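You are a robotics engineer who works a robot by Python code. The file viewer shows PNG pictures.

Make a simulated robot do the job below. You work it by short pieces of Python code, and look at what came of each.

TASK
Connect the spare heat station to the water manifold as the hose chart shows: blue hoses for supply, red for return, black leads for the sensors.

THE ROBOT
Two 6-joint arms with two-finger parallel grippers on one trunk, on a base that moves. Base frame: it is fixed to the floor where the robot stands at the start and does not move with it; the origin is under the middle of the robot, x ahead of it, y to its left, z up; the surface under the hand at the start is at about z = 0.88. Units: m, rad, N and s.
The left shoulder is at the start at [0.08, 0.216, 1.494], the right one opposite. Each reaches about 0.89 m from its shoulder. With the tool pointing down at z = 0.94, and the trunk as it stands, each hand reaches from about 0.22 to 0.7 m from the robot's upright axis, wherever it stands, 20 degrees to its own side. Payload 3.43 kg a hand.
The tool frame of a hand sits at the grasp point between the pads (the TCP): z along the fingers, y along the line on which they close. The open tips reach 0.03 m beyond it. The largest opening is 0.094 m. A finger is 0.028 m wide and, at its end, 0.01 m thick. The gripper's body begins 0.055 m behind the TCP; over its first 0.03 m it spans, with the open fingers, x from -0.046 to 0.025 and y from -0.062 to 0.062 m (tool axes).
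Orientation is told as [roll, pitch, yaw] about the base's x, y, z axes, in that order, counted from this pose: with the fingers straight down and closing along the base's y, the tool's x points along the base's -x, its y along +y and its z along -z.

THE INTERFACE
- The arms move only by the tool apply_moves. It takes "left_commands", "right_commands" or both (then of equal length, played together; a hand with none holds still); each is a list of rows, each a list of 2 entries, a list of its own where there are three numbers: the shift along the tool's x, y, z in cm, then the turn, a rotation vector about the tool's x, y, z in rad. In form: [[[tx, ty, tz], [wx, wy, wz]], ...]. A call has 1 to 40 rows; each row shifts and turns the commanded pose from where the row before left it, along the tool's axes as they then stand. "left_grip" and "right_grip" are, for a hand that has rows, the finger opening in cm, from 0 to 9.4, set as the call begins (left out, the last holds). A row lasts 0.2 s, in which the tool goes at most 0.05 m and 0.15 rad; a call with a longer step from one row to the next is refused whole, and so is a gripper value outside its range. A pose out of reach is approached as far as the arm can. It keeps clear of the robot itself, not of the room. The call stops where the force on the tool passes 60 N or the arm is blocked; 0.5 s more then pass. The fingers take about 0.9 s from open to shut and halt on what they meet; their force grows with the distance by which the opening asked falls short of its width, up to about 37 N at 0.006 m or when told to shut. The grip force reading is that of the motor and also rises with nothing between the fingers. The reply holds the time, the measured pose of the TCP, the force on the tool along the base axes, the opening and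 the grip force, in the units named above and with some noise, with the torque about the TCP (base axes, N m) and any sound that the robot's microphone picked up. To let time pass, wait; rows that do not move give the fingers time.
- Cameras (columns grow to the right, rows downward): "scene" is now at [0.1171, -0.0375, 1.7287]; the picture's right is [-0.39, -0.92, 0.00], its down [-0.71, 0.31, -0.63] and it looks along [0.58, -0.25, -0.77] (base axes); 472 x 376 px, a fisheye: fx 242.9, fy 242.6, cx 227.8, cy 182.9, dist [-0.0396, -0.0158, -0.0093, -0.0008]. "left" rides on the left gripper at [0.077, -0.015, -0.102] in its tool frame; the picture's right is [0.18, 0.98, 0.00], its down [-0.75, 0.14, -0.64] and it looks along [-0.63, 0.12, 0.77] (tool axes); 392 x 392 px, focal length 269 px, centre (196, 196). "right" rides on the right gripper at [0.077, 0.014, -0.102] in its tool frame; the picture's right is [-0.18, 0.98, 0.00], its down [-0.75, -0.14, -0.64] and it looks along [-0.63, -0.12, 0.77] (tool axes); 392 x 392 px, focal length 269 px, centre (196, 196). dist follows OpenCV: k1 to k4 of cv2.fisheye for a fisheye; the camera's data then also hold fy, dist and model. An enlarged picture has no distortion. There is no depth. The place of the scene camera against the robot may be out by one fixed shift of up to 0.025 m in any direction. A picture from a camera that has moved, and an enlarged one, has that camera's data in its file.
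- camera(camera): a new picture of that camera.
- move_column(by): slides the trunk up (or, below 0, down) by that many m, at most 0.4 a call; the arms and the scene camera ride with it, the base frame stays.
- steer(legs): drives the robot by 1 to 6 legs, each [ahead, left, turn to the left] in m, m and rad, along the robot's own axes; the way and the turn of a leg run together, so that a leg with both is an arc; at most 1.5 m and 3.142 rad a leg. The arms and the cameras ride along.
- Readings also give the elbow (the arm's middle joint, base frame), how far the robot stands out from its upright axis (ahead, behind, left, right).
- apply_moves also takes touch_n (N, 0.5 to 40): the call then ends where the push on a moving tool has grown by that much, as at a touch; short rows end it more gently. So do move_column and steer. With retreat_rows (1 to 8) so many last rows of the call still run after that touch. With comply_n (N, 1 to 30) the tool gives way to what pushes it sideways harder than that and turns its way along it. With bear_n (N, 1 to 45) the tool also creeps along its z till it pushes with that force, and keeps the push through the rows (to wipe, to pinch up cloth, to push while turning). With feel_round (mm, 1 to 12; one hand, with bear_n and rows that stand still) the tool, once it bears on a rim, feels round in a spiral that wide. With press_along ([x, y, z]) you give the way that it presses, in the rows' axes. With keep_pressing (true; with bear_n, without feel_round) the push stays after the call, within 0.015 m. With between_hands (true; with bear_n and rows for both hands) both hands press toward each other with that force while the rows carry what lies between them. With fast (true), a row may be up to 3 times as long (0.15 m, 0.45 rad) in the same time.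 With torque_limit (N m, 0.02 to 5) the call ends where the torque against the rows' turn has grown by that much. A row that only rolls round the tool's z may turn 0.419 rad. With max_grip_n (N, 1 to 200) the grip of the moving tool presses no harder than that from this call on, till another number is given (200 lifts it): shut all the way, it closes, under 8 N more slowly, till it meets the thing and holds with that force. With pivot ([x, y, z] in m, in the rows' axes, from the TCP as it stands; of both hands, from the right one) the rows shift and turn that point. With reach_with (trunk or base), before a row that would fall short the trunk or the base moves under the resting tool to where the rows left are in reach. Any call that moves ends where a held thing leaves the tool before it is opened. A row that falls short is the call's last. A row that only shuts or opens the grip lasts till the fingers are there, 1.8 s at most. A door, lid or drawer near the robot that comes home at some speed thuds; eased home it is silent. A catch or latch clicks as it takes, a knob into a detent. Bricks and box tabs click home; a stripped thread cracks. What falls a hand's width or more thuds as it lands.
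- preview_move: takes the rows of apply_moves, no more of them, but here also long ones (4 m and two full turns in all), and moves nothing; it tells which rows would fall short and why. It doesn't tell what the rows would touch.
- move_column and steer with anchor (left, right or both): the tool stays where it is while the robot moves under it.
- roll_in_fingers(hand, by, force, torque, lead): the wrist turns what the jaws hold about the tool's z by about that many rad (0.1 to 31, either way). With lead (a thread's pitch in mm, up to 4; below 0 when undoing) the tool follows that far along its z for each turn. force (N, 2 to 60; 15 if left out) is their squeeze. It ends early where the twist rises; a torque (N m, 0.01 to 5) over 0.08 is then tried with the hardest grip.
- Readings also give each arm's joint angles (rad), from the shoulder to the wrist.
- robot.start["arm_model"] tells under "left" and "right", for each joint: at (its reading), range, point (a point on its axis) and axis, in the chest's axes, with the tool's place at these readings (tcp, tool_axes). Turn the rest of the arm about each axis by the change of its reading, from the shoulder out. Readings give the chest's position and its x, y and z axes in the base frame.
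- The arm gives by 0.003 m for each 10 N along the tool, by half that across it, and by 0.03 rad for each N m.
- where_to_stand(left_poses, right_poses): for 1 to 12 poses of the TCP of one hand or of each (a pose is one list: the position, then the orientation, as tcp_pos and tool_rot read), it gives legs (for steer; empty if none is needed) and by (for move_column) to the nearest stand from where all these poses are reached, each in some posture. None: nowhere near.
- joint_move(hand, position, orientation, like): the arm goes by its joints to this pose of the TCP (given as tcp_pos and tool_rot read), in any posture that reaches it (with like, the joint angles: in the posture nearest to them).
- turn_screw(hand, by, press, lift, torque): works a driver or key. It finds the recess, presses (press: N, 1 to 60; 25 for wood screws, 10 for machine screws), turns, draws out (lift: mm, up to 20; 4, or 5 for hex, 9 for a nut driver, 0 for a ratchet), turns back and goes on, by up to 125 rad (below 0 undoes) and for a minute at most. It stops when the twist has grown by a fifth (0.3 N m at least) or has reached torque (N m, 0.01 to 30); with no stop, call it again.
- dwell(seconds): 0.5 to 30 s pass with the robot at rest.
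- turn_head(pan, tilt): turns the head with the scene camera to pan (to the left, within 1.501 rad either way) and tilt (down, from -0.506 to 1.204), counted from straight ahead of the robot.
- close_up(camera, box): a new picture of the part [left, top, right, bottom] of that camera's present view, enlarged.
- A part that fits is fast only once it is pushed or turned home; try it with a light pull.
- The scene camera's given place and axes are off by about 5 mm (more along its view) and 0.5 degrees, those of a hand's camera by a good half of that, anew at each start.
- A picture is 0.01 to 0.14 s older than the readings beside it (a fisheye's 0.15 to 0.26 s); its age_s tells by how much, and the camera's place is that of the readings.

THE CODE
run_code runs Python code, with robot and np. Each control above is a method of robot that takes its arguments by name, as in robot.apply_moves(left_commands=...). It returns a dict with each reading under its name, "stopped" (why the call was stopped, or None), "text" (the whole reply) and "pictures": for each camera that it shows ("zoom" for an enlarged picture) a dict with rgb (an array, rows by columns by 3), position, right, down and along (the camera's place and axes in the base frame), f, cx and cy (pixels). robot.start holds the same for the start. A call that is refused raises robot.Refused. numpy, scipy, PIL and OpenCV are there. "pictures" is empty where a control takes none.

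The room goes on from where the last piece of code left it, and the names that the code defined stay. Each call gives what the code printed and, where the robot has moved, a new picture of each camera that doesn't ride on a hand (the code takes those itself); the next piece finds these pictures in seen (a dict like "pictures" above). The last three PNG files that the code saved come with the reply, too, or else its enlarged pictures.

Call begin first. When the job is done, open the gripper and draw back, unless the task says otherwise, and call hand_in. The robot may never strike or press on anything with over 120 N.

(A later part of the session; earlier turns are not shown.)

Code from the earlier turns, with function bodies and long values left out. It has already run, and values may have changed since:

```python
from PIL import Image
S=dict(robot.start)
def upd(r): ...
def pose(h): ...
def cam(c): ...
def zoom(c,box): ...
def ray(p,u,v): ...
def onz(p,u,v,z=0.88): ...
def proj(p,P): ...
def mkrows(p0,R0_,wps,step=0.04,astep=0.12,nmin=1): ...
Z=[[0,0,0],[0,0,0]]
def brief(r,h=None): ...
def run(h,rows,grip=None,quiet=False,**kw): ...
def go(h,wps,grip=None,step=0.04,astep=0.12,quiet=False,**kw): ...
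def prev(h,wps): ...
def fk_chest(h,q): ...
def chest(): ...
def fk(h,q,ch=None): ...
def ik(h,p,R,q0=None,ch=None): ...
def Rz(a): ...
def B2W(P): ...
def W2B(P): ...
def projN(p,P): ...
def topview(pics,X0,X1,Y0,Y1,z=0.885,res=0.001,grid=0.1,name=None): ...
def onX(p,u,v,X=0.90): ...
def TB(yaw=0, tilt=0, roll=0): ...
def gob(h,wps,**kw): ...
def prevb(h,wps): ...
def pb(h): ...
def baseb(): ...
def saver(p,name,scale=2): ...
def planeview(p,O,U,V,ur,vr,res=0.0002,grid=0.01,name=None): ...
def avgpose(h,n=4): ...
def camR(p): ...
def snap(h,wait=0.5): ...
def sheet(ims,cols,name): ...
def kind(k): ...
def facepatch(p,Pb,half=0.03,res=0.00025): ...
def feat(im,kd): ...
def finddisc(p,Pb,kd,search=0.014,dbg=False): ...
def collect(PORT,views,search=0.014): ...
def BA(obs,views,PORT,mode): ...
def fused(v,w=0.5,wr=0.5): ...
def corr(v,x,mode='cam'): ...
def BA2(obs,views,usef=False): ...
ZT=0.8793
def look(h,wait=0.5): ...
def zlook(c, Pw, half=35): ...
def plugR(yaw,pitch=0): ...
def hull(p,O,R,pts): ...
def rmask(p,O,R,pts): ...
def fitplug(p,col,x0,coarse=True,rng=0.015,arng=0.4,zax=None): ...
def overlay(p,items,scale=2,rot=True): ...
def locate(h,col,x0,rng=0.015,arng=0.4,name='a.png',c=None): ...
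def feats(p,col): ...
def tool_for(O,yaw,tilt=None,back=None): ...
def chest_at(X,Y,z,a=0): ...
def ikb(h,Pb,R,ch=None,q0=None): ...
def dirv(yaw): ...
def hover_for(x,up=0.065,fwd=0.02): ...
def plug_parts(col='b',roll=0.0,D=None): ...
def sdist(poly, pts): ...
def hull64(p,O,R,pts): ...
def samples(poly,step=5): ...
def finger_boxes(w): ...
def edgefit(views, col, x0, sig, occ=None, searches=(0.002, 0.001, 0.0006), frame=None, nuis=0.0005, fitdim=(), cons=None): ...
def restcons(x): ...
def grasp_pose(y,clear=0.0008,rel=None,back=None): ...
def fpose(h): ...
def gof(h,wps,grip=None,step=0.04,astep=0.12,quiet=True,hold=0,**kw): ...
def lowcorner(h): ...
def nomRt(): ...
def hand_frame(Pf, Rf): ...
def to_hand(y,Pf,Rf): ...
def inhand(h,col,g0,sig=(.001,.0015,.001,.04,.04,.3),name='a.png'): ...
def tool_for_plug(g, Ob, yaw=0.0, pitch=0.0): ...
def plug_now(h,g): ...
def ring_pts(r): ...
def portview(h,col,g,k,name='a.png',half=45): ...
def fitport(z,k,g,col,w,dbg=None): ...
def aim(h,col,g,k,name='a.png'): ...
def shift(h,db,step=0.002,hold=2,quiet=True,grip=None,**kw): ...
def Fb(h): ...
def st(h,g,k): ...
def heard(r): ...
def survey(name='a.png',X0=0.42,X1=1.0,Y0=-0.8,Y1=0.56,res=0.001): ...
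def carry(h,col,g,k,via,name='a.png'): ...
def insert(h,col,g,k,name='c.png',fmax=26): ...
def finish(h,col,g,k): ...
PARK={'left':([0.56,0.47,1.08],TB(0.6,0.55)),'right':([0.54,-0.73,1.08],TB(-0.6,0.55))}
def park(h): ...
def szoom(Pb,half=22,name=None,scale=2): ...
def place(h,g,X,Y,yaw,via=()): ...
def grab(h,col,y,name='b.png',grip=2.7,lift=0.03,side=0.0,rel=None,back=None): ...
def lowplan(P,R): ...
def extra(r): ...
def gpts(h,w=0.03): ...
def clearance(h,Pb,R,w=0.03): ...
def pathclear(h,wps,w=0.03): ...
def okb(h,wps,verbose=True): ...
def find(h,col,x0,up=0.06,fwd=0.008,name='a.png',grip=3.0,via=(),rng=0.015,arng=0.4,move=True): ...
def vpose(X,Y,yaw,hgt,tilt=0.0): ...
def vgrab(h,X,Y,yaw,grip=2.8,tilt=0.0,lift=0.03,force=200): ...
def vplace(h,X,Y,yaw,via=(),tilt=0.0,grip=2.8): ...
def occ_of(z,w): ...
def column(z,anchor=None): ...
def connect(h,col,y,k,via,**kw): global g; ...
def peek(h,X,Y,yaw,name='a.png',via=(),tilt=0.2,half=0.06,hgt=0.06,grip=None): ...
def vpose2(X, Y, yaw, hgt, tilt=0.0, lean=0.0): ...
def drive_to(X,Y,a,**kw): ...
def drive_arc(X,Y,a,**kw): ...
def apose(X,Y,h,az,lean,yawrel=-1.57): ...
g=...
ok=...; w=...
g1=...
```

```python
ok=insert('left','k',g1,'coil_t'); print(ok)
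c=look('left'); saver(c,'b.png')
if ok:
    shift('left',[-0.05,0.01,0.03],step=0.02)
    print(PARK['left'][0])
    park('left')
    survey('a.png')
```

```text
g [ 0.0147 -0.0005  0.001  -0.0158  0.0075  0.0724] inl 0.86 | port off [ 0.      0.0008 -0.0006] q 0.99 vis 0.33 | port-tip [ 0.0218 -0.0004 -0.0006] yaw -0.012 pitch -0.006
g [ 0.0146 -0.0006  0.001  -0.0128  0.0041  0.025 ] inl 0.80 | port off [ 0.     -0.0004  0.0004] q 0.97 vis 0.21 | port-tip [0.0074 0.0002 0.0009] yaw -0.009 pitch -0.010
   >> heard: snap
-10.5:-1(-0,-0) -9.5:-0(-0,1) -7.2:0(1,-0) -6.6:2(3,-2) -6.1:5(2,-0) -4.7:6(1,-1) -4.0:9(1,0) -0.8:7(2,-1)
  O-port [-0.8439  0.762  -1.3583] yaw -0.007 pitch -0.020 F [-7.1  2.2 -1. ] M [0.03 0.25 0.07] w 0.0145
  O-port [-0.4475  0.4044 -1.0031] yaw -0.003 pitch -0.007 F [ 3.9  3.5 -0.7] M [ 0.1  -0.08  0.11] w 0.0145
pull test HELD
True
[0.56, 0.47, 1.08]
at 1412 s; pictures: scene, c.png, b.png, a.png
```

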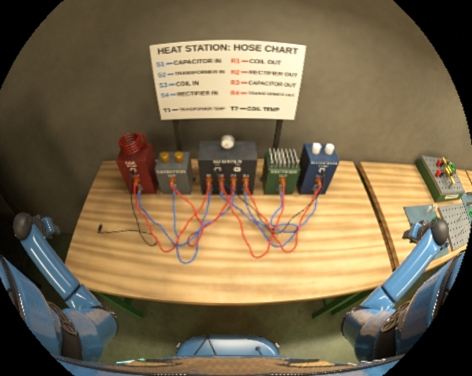

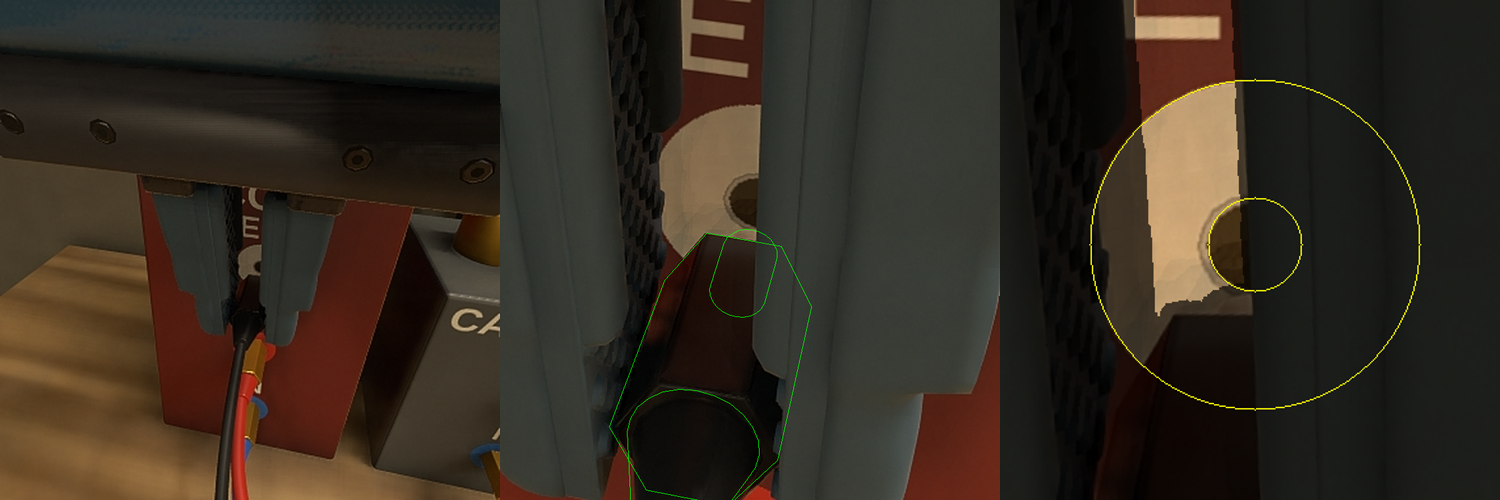

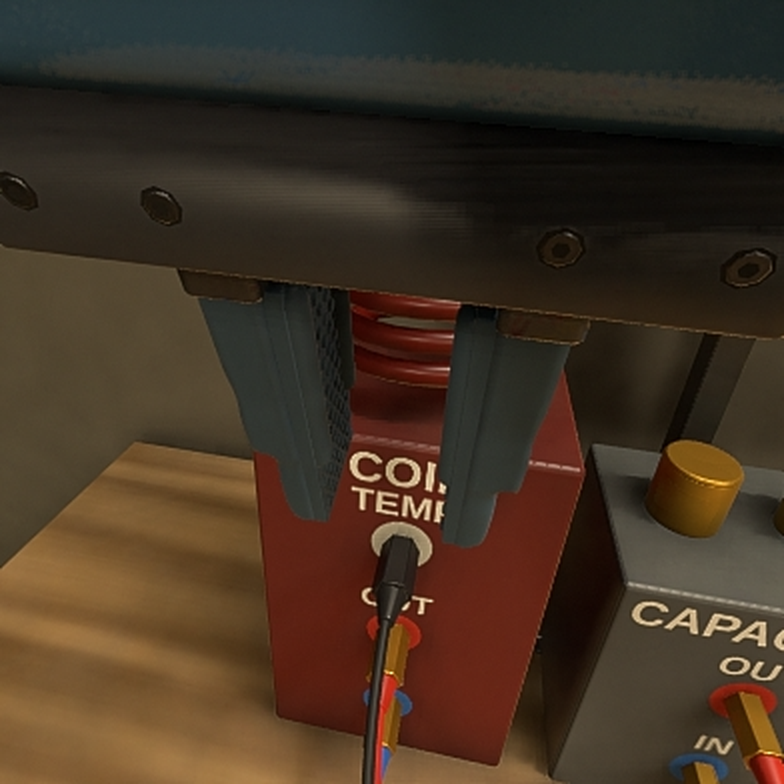

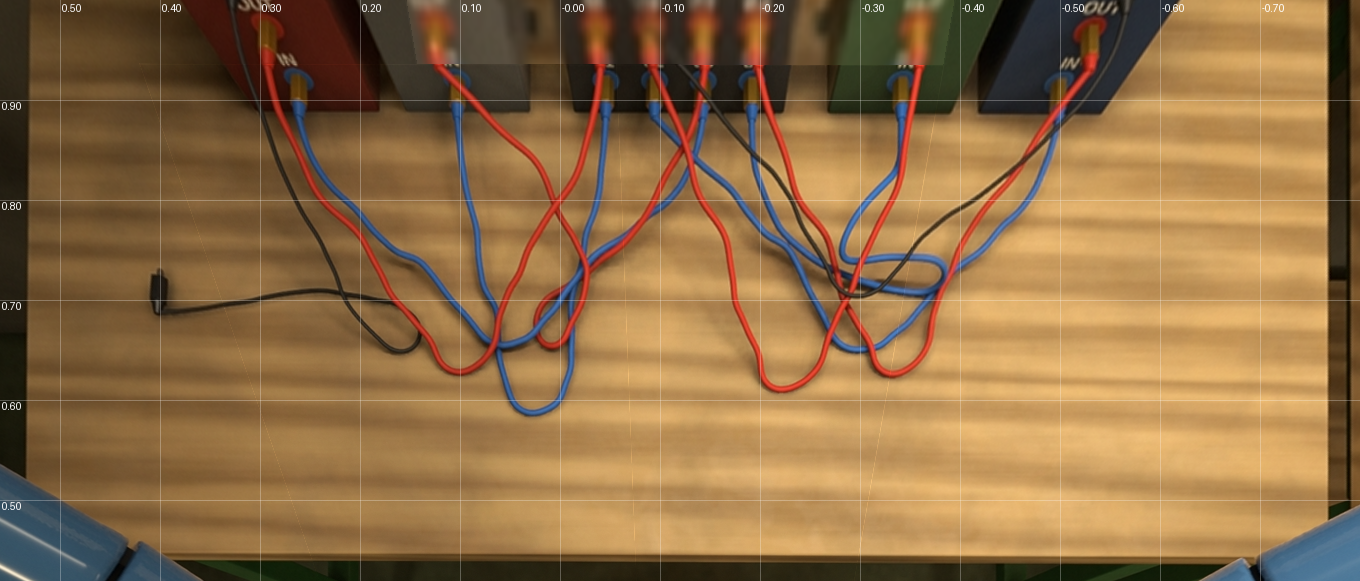

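```python
y=find('left','k',[0.723,0.402,0.0],via=[([0.66,0.42,1.03],TB(0.2,0.6))])
```

```text
found [ 0.7221  0.394   0.8853 -0.0596 -0.0218 -0.0036] inl 0.92 n 135 q 0.58 0.54
at 1415 s; pictures: scene, a.png
```

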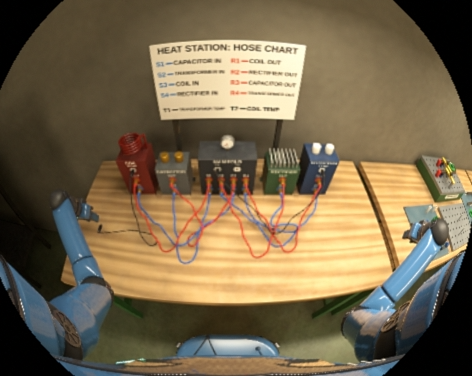

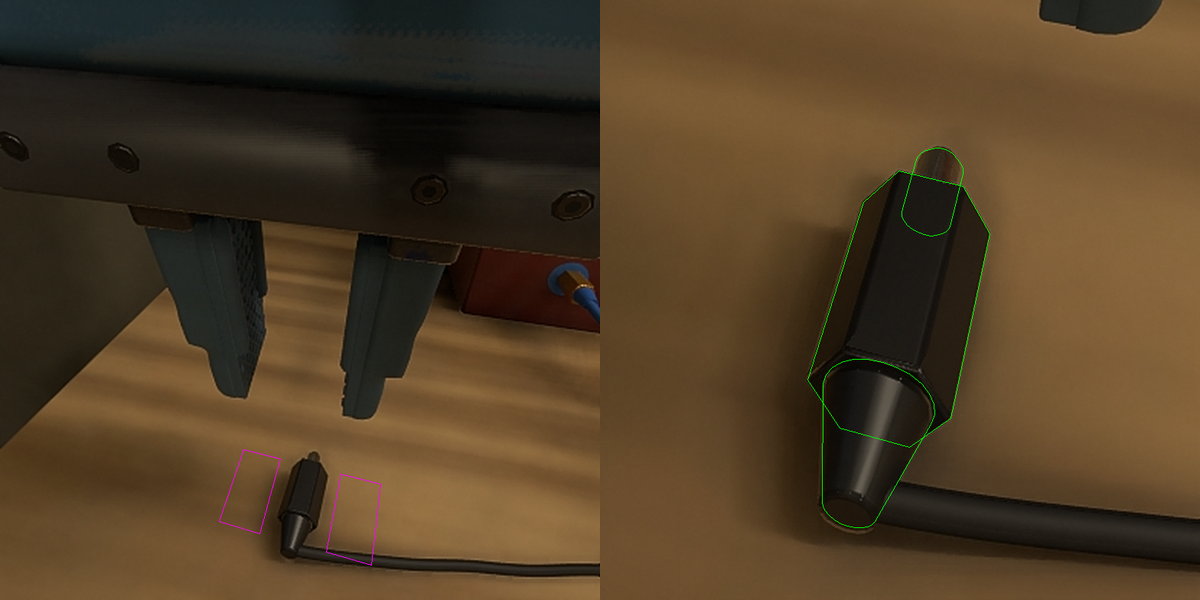

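```python
c=look('left')
```

```text
at 1416 s; pictures: scene
```

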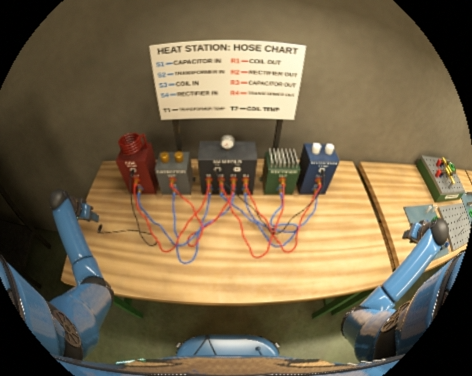

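```python
w=[vpose(0.735,0.335,0.0,0.07,0.1),vpose(0.735,0.33,0.0,0.02,0.0)]
if okb('left',w+[vpose(0.735,0.33,0,0.001,0),vpose(0.64,0.345,0,0.001,0)]):
    gof('left',w,grip=0.6,hold=2,step=0.02)
    r=gof('left',[vpose(0.735,0.33,0,0.0012,0)],step=0.002,touch_n=3); print('low',lowcorner('left'),r['stopped'])
    c=look('left'); saver(c,'b.png')
    r=gof('left',[vpose(0.69,0.33,0,0.0012,0),vpose(0.645,0.345,0,0.0012,0)],step=0.005,touch_n=4); print('low',lowcorner('left'),r['stopped'],Fb('left').round(1))
    shift('left',[0.004,0,0.06],step=0.02)
    w=[hover_for([0.715,0.395,0.1],0.06,0.008)]
    if okb('left',w): gof('left',w,grip=3.0,hold=1)
    c=look('left'); saver(c,'c.png')
    survey('a.png')
```

```text
low 0.00036039130692577803 None
low 0.0006427084044673403 None [-1.3  0.2 -0.1]
at 1428 s; pictures: scene, b.png, c.png, a.png
```

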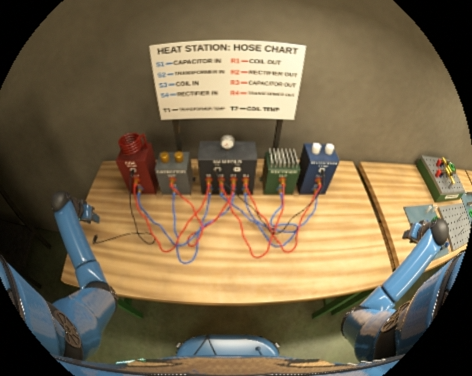

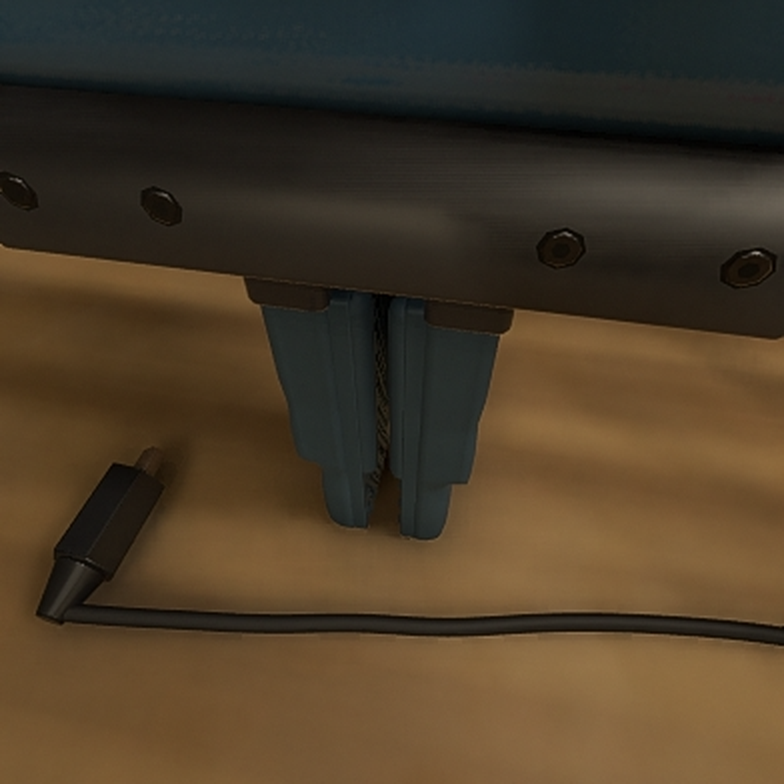

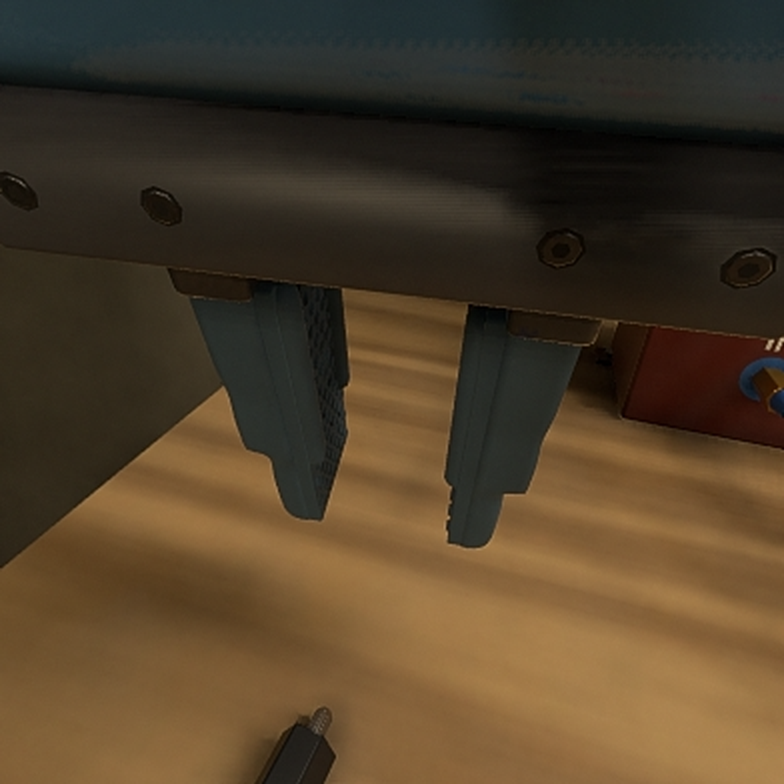

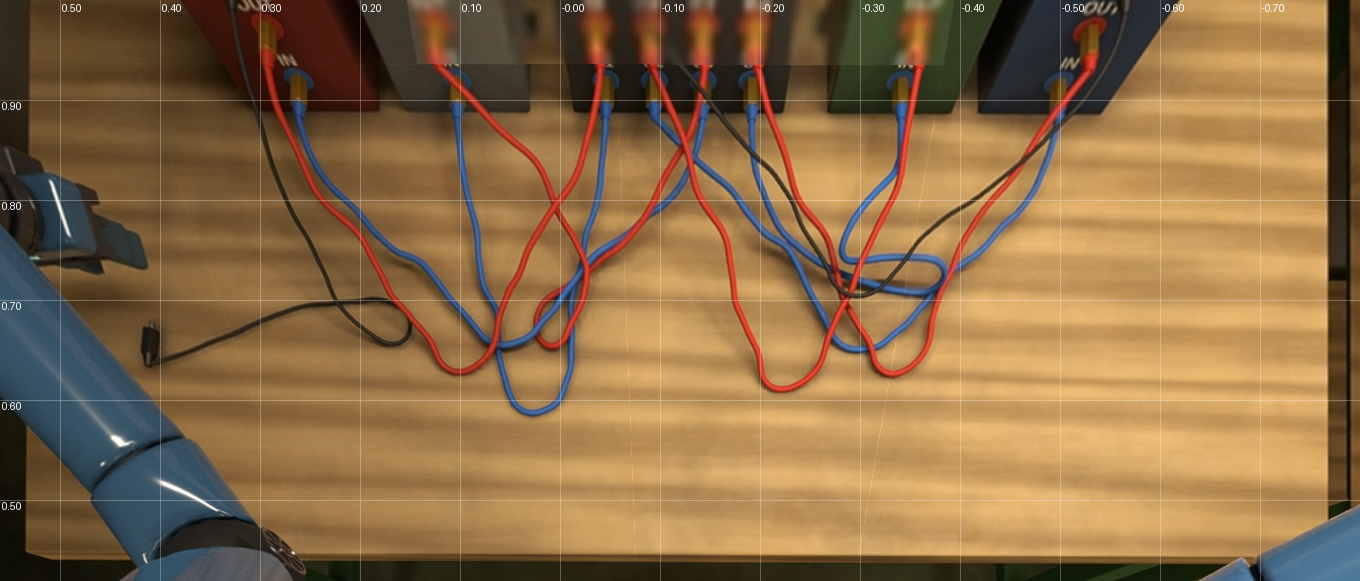

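```python
c=peek('left',0.657,0.342,1.95,via=[([0.68,0.37,1.0],TB(1.0,0.3))],tilt=0.1,grip=2.2)
```

```text
at 1433 s; pictures: scene, a.png
```

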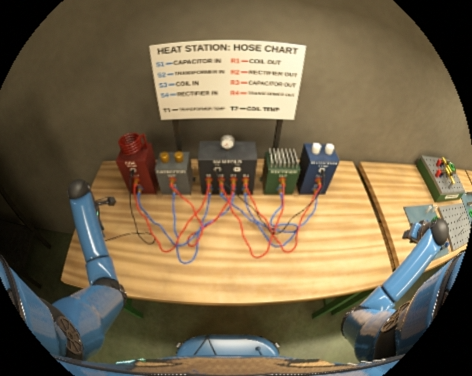

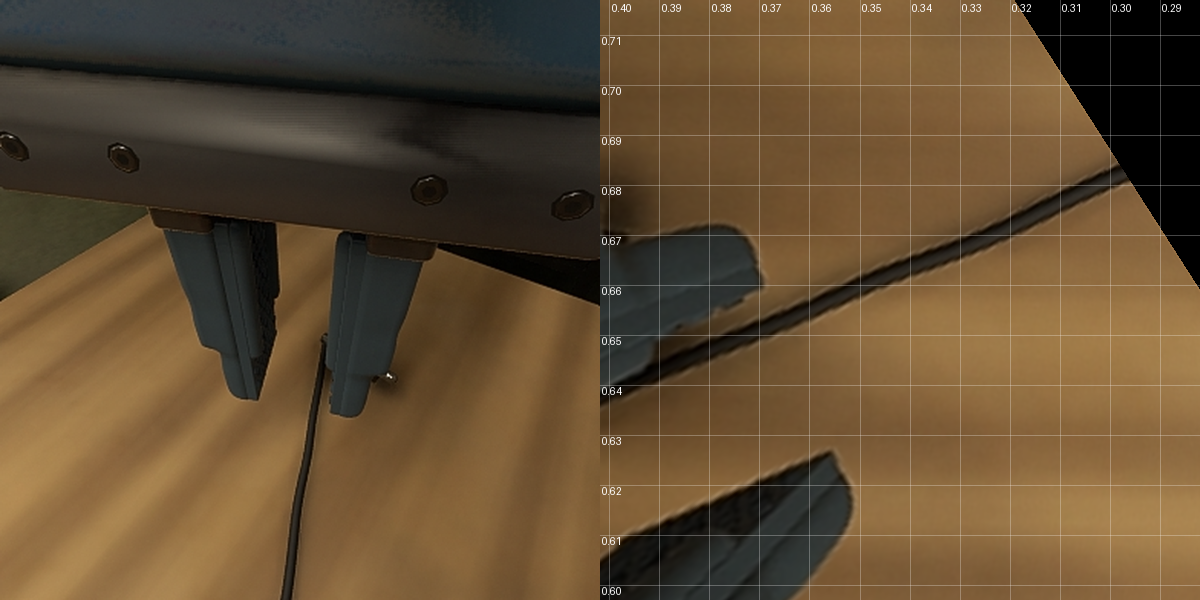

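```python
if vgrab('left',0.6625,0.342,1.96,grip=2.0,force=12,lift=0.005):
    ok=vplace('left',0.545,0.275,0.95,via=[(0.62,0.315,1.6,0.006),(0.58,0.295,1.25,0.006),(0.55,0.278,1.0,0.008)],grip=2.0)
    print(ok,Fb('left').round(1))
    w=[([0.56,0.33,1.0],TB(0.9,0.4)),PARK['left']]
    if ok and okb('left',w): gof('left',w)
    survey('a.png')
```

```text
low 0.0004
w 0.0034 14.4
True [-0.1  0.5 -0.1]
at 1449 s; pictures: scene, a.png
```

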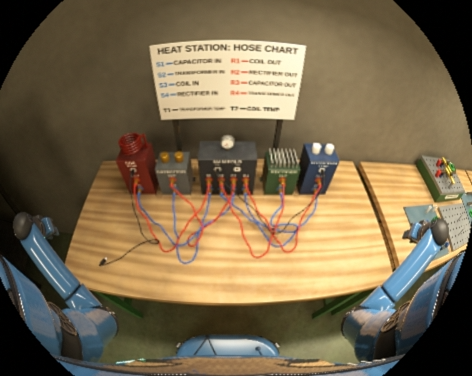

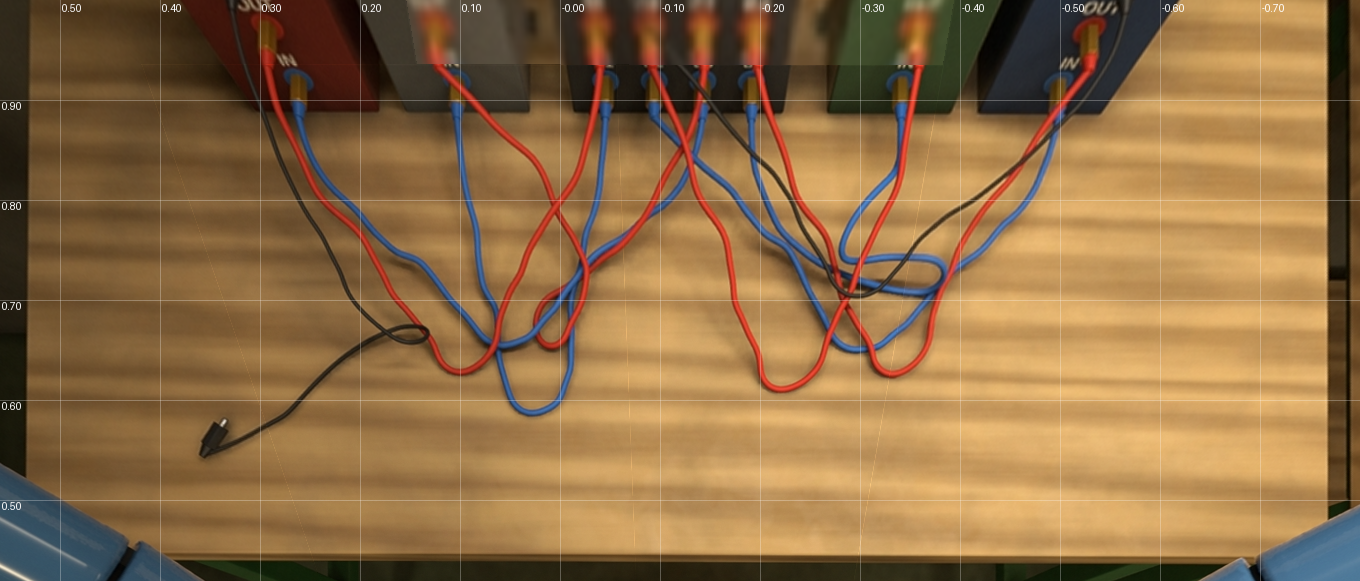

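```python
column(1.49)
y=find('left','k',[0.573,0.334,-0.5],via=[([0.57,0.38,1.05],TB(0,0.6))])
c=look('left')
a=topview([c],0.51,0.63,0.27,0.39,z=ZT+0.005,res=0.0002,grid=0.01); a.save('b.png')
```

```text
chest 1.4871
found [ 0.5751  0.3311  0.8858 -0.573  -0.0232 -0.    ] inl 0.87 n 131 q 0.66 0.74
at 1454 s; pictures: scene, a.png, b.png
```

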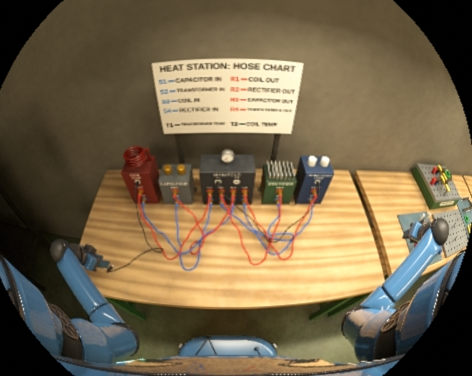

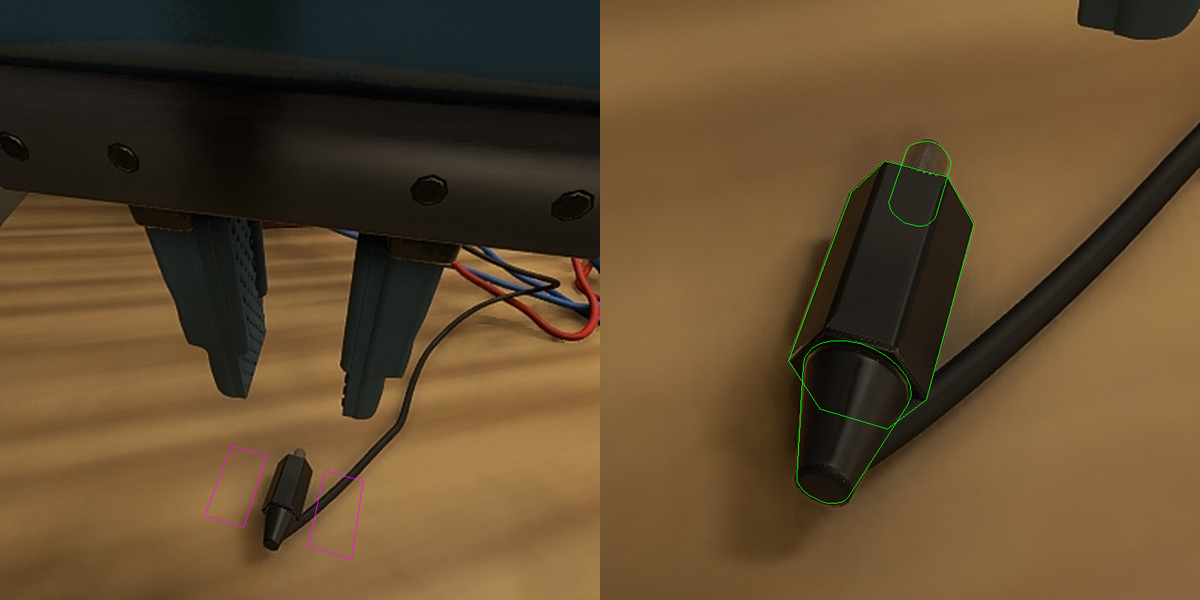

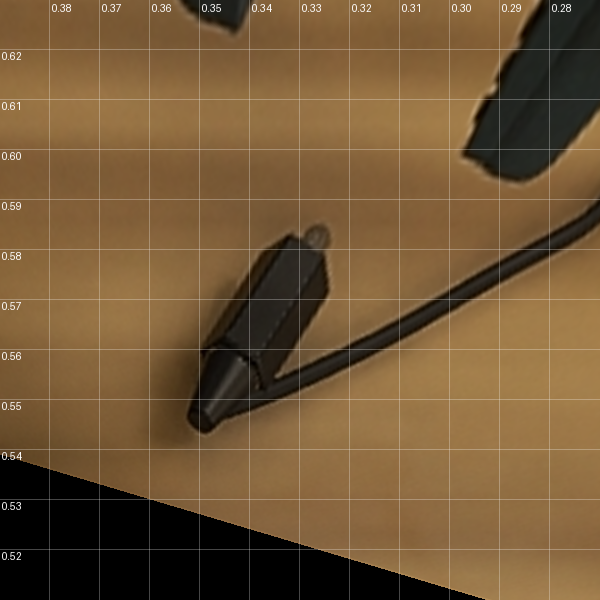

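```python
a0=y[3]; boot=np.array(y[:2])-0.0358*np.array([np.cos(a0),np.sin(a0)]); rad=0.0358+0.0150
def arcp(a): return boot+rad*np.array([np.cos(a),np.sin(a)])
p0=arcp(a0)
arc=[vpose(*arcp(a),a,0.002,0.0) for a in np.linspace(a0,1.35,17)[1:]]
w=[vpose(*p0,a0,0.045),vpose(*p0,a0,0.02)]
if okb('left',w+[vpose(*p0,a0,0.001)]+arc):
    gof('left',w,grip=1.3,hold=2,step=0.02)
    r=gof('left',[vpose(*p0,a0,0.0012)],step=0.002,touch_n=3); print('low',lowcorner('left'),r['stopped'],Fb('left').round(1))
    c=look('left'); saver(c,'b.png')
```

```text
low 0.00019408030875545101 None [-1.1 -0.8  0.7]
at 1459 s; pictures: scene, b.png
```

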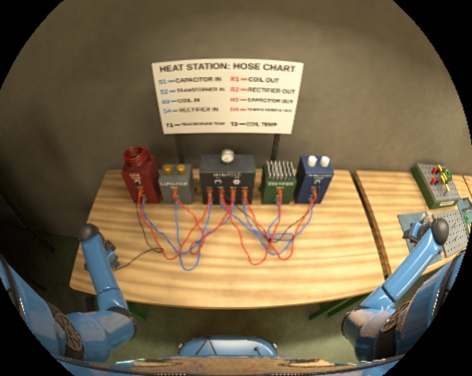

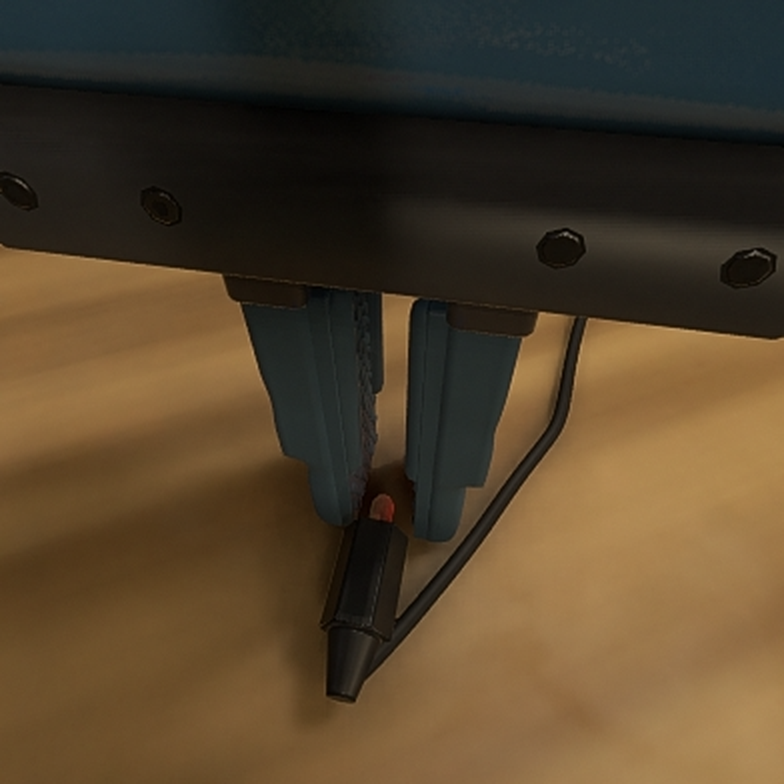

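```python
rad-=0.0012
gof('left',[vpose(*arcp(a0),a0,0.0018)],step=0.002,hold=1)
run('left',[Z]*8,grip=0.0,quiet=True,max_grip_n=10); print('w',S['left_width'],S['left_gripper_force'])
arc=[vpose(*arcp(a),a,0.0025,0.0) for a in np.linspace(a0,1.4,17)[1:]]
r=gof('left',arc,step=0.01,astep=0.13,hold=2); print(r['stopped'],Fb('left').round(1),S['left_width'])
c=look('left'); saver(c,'b.png')
run('left',[Z]*4,grip=2.0,quiet=True,max_grip_n=200); shift('left',[0,0,0.06],step=0.015,hold=0)
o=boot+0.0358*np.array([np.cos(1.4),np.sin(1.4)])
y=find('left','k',[o[0],o[1],1.4])
```

```text
w 0.0045 12.7
None [ 0.1  0.6 -0.5] 0.0045
found [ 0.5507  0.3843  0.8857  1.3826 -0.0299  0.0044] inl 0.96 n 134 q 0.60 0.75
at 1471 s; pictures: scene, b.png, a.png
```

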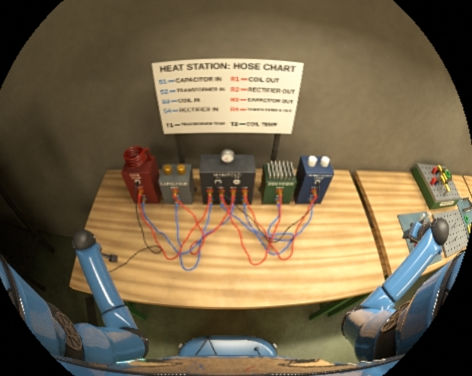

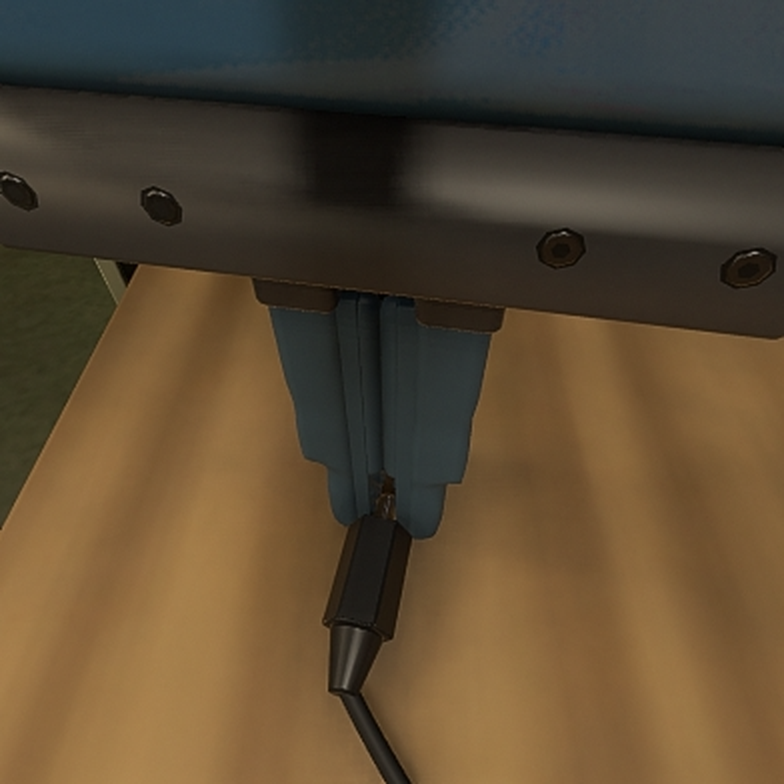

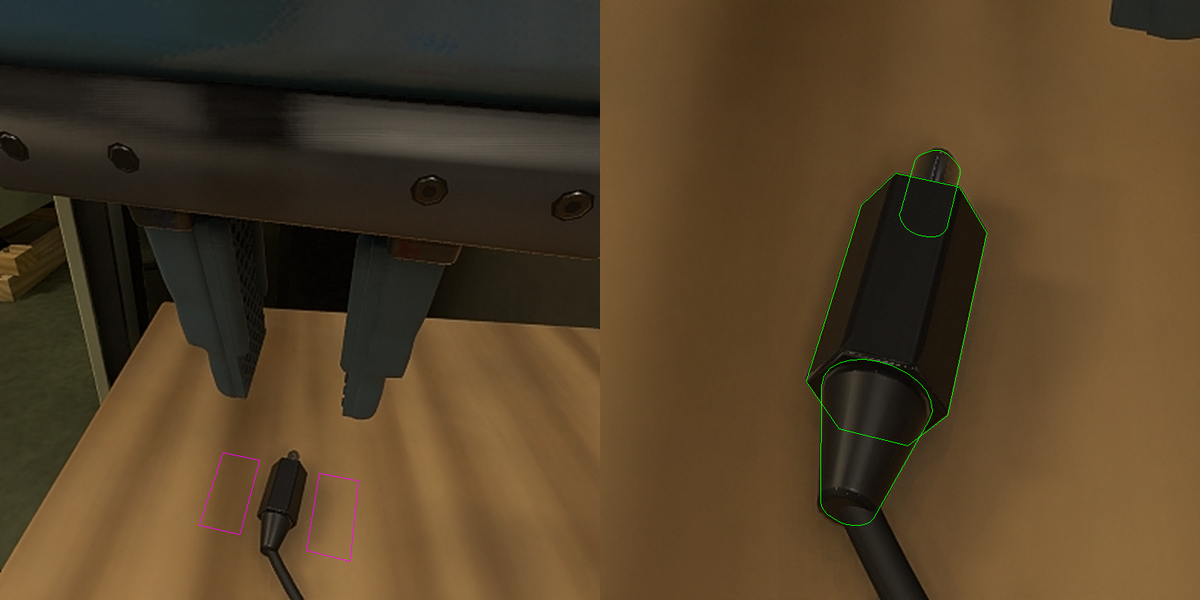

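```python
g=grab('left','k',y)
if g is not None:
    for via in ([([0.49,0.33,0.94],1.2,0.1),([0.46,0.22,0.95],0.7,0.25),([0.49,0.10,0.97],0.1,0.35),([0.56,0.0,1.0],-0.1,0.35)],
                [([0.50,0.33,0.94],1.2,0.2),([0.49,0.22,0.95],0.7,0.4),([0.52,0.10,0.97],0.1,0.5),([0.57,0.0,1.0],-0.1,0.5)],
                [([0.52,0.33,0.94],1.2,0.2),([0.53,0.22,0.95],0.7,0.4),([0.55,0.10,0.97],0.1,0.5),([0.59,0.0,1.0],-0.1,0.5)]):
        w=[tool_for_plug(g,*v) for v in via]
        ok=okb('left',w); print(ok)
        if ok: break
    if ok:
        r=gof('left',w,step=0.02,astep=0.1,hold=2); print(r['stopped'],Fb('left').round(1),pb('left'))
        c=look('left'); saver(c,'c.png')
        survey('a.png')
```

```text
low 0.0008  [ 0.4 -0.3  0.2]
before closing [ 0.0152  0.0001  0.0018 -0.0143  0.006   0.0097] inl 0.93
in hand [ 0.015  -0.0009  0.002  -0.0066  0.0015  0.0391] 0.7058823529411765 51 w 0.0144
PREVIEW left hand would fall short: row 3, 4, 5, 6, 7, 8, 9, 10, 11 (row 3: the arm would meet the robot's body; short by 0.035 m and 0.157 rad; another posture of the arm reaches the last pose; with reach_with the robot looks for a place from which the rows are in reach)
False
True
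None [-0.  -0.2  0. ] [0.537  0.0047 1.0094]
at 1484 s; pictures: scene, b.png, c.png, a.png
```

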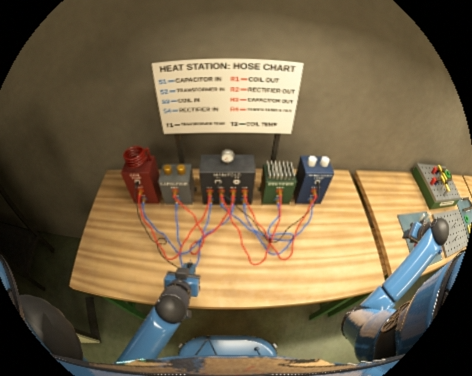

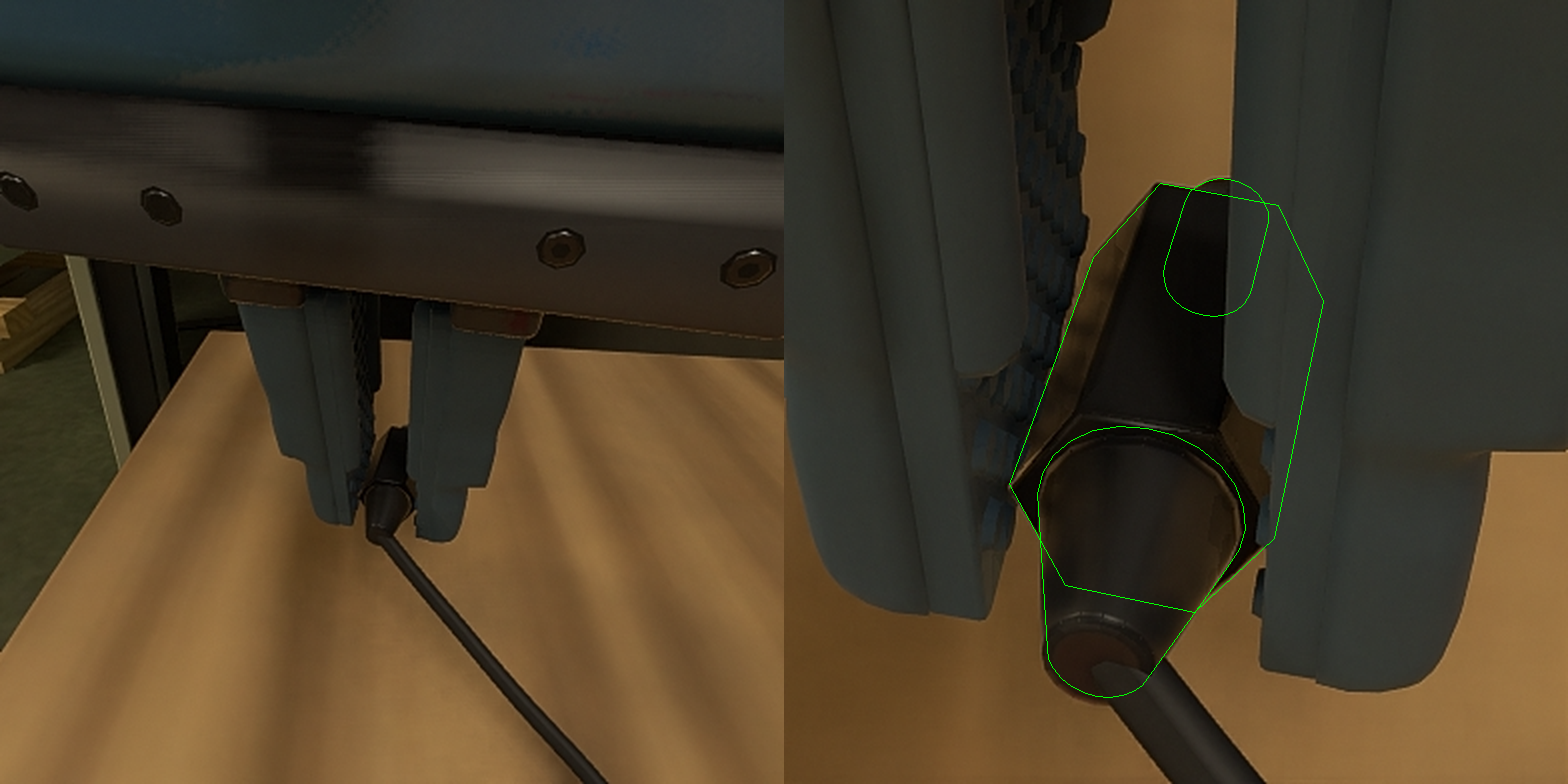

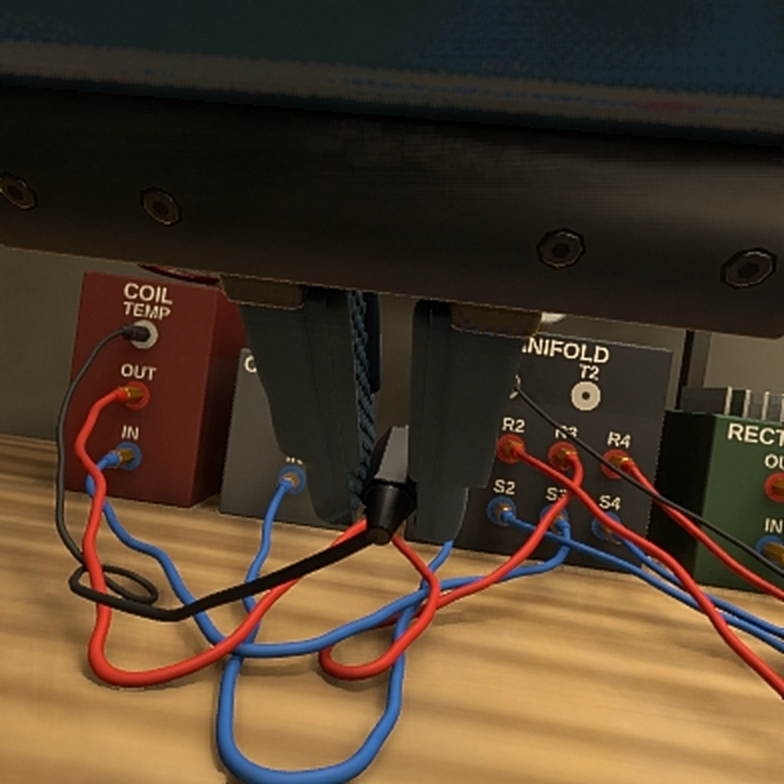

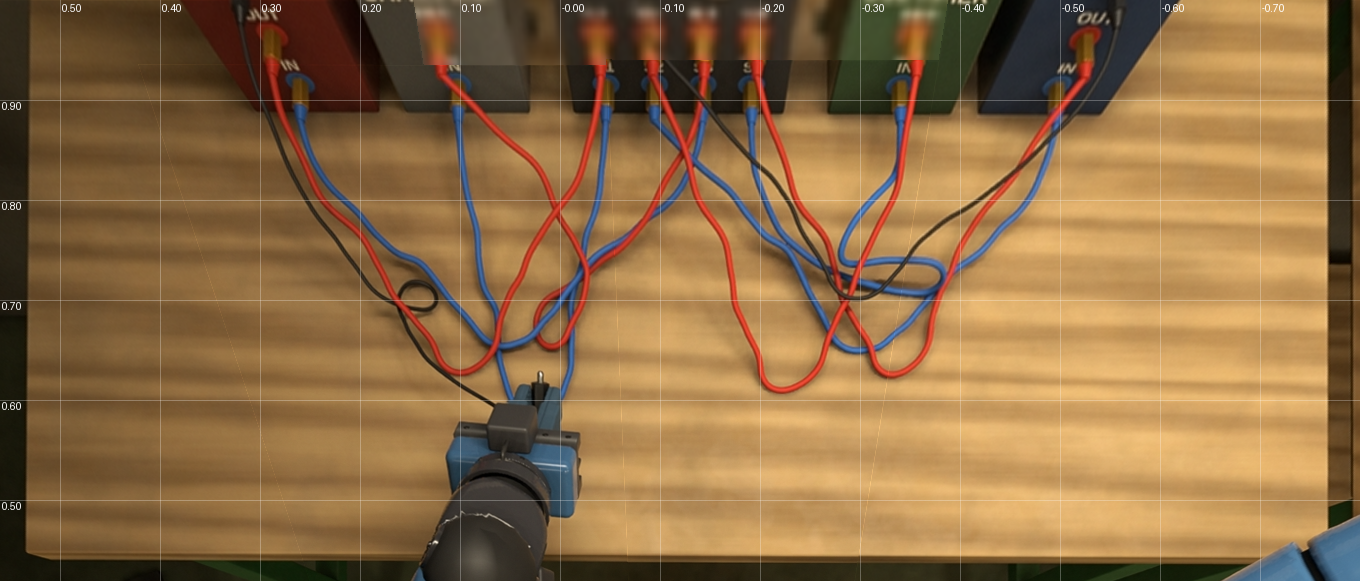

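```python
c=look('left'); z=zlook(c,B2W([0.70,0.15,0.895]),45); Image.fromarray(z['rgb']).save('b.png')
szoom([0.69,0.15,0.89],18,'a.png')
```

```text
at 1484 s; pictures: scene, b.png, a.png
```

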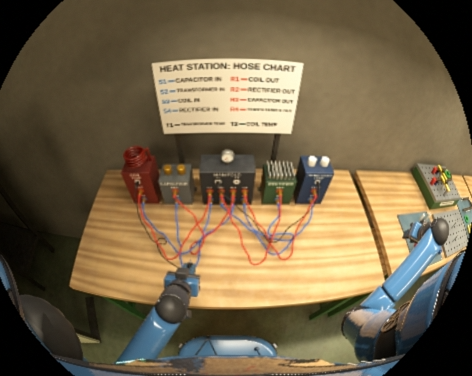

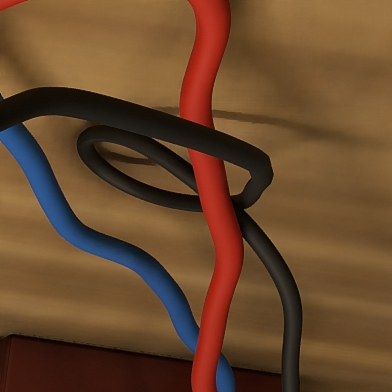

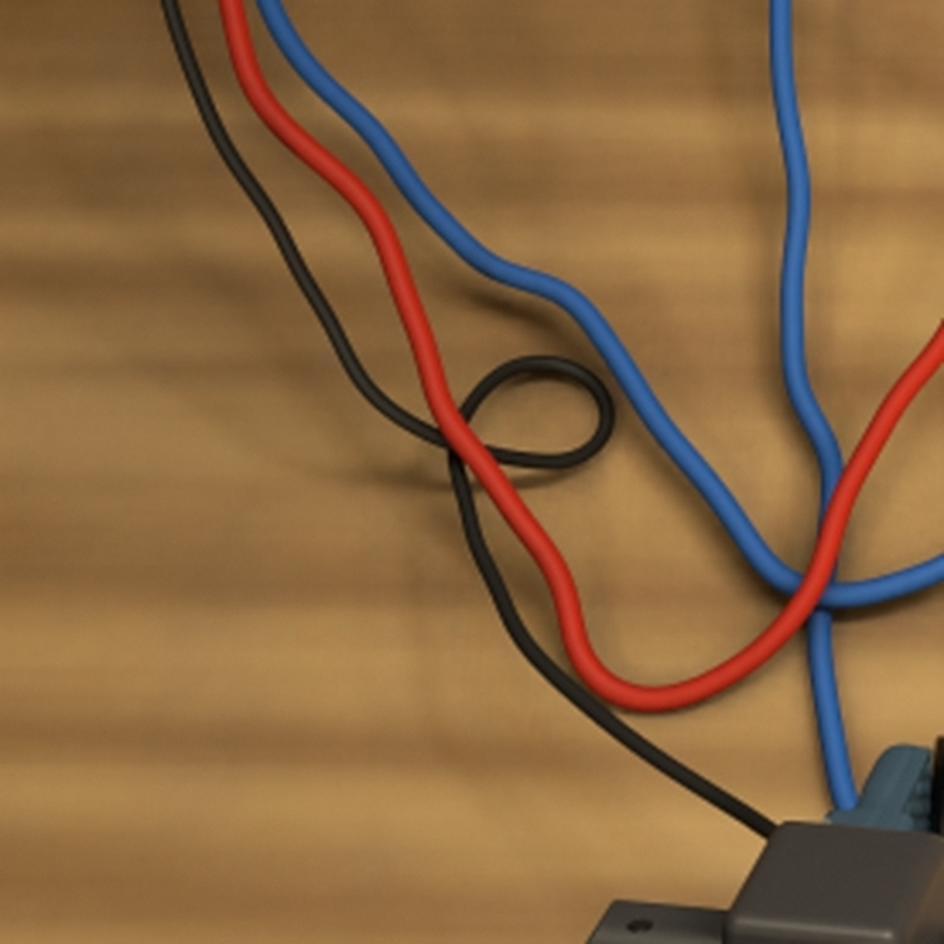

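```python
via=[([0.52,0.10,0.98],0.1,0.5),([0.49,0.22,0.98],0.7,0.45),([0.48,0.35,1.0],1.1,0.35),([0.43,0.44,1.05],1.3,0.35)]
w=[tool_for_plug(g,*v) for v in via]
ok=okb('left',w); print(ok)
if ok:
    r=gof('left',w[:3],step=0.02,astep=0.1,hold=1); print(r['stopped'],Fb('left').round(1),pb('left'))
    r=gof('left',w[3:],step=0.01,astep=0.1,hold=1,touch_n=4); print(r['stopped'],Fb('left').round(1),pb('left'))
    survey('a.png')
    szoom([0.65,0.28,0.93],50,'b.png')
```

```text
PREVIEW left hand would fall short: row 7, 8, 9, 10 (row 7: the arm would meet the robot's body; short by 0.043 m and 0.14 rad; the last pose is in reach with the trunk moved by -0.1 m; with reach_with the robot looks for a place from which the rows are in reach)
False
at 1484 s; pictures: scene
```

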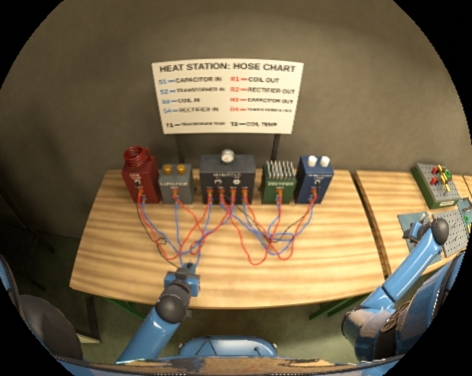

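```python
cands=[[([0.54,0.10,0.98],0.1,0.5),([0.53,0.22,0.98],0.4,0.45),([0.51,0.35,1.0],0.7,0.4),([0.45,0.48,1.05],0.9,0.35)],
       [([0.54,0.10,0.98],0.1,0.5),([0.54,0.22,0.98],0.3,0.4),([0.53,0.36,1.0],0.5,0.3),([0.47,0.52,1.05],0.7,0.3)],
       [([0.54,0.10,0.98],0.1,0.5),([0.54,0.22,0.98],0.6,0.3),([0.53,0.36,1.0],1.0,0.2),([0.47,0.52,1.05],1.2,0.2)]]
for via in cands:
    w=[tool_for_plug(g,*v) for v in via]
    ok=okb('left',w); print(ok)
    if ok: break
if ok:
    r=gof('left',w[:3],step=0.02,astep=0.1,hold=1); print(r['stopped'],Fb('left').round(1),pb('left'))
    r=gof('left',w[3:],step=0.01,astep=0.1,hold=1,touch_n=4); print(r['stopped'],Fb('left').round(1),pb('left'))
    survey('a.png')
    szoom([0.65,0.28,0.93],50,'b.png')
```

```text
PREVIEW left hand would fall short: row 4, 5, 6, 7, 8, 9, 10 (row 4: the arm would meet the robot's body; short by 0.033 m and 0.087 rad; another posture of the arm reaches the last pose; with reach_with the robot looks for a place from which the rows are in reach)
False
PREVIEW left hand would fall short: row 4, 5, 6, 7, 8, 9, 10 (row 4: the arm would meet the robot's body; short by 0.05 m and 0.087 rad; another posture of the arm reaches the last pose; with reach_with the robot looks for a place from which the rows are in reach)
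False
PREVIEW left hand would fall short: row 7, 8, 9, 10, 11 (row 7: the arm would meet the robot's body; short by 0.035 m and 0.105 rad; another posture of the arm reaches the last pose; with reach_with the robot looks for a place from which the rows are in reach)
False
at 1484 s; pictures: scene
```

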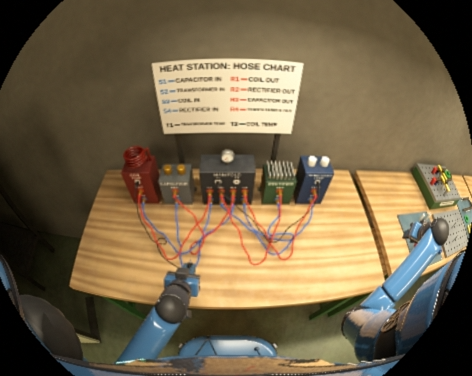

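```python
print({k:v for k,v in S.items() if 'elbow' in k or 'joint' in k})
print(W2B(np.array(S['left_elbow'])) if 'left_elbow' in S else None)
drive_arc(0.01,-0.06,0.0,anchor='left')
print(pb('left'),Fb('left').round(1),S['left_width'])
for via in cands:
    w=[tool_for_plug(g,*v) for v in via]
    ok=okb('left',w); print(ok)
    if ok: break
```

```text
{'left_joint angles': [-0.499, -0.534, 0.0, 2.178, -0.41, -0.869, 0.55], 'left_elbow': [0.1456, 0.1369, 1.1571], 'right_joint angles': [0.997, 0.272, 0.0, 1.998, 0.208, -1.756, -0.305], 'right_elbow': [0.1688, -0.5155, 1.1456], "left joints allow a turn about the tool's z of": [3.491, -2.443], "right joints allow a turn about the tool's z of": [3.316, -2.618]}
[0.1016 0.1721 1.1571]
base [ 0.002  -0.0602  0.005 ] None
[0.5371 0.0043 1.0091] [-1.1 -0.2  0.3] 0.0143
True
at 1489 s; pictures: scene
```

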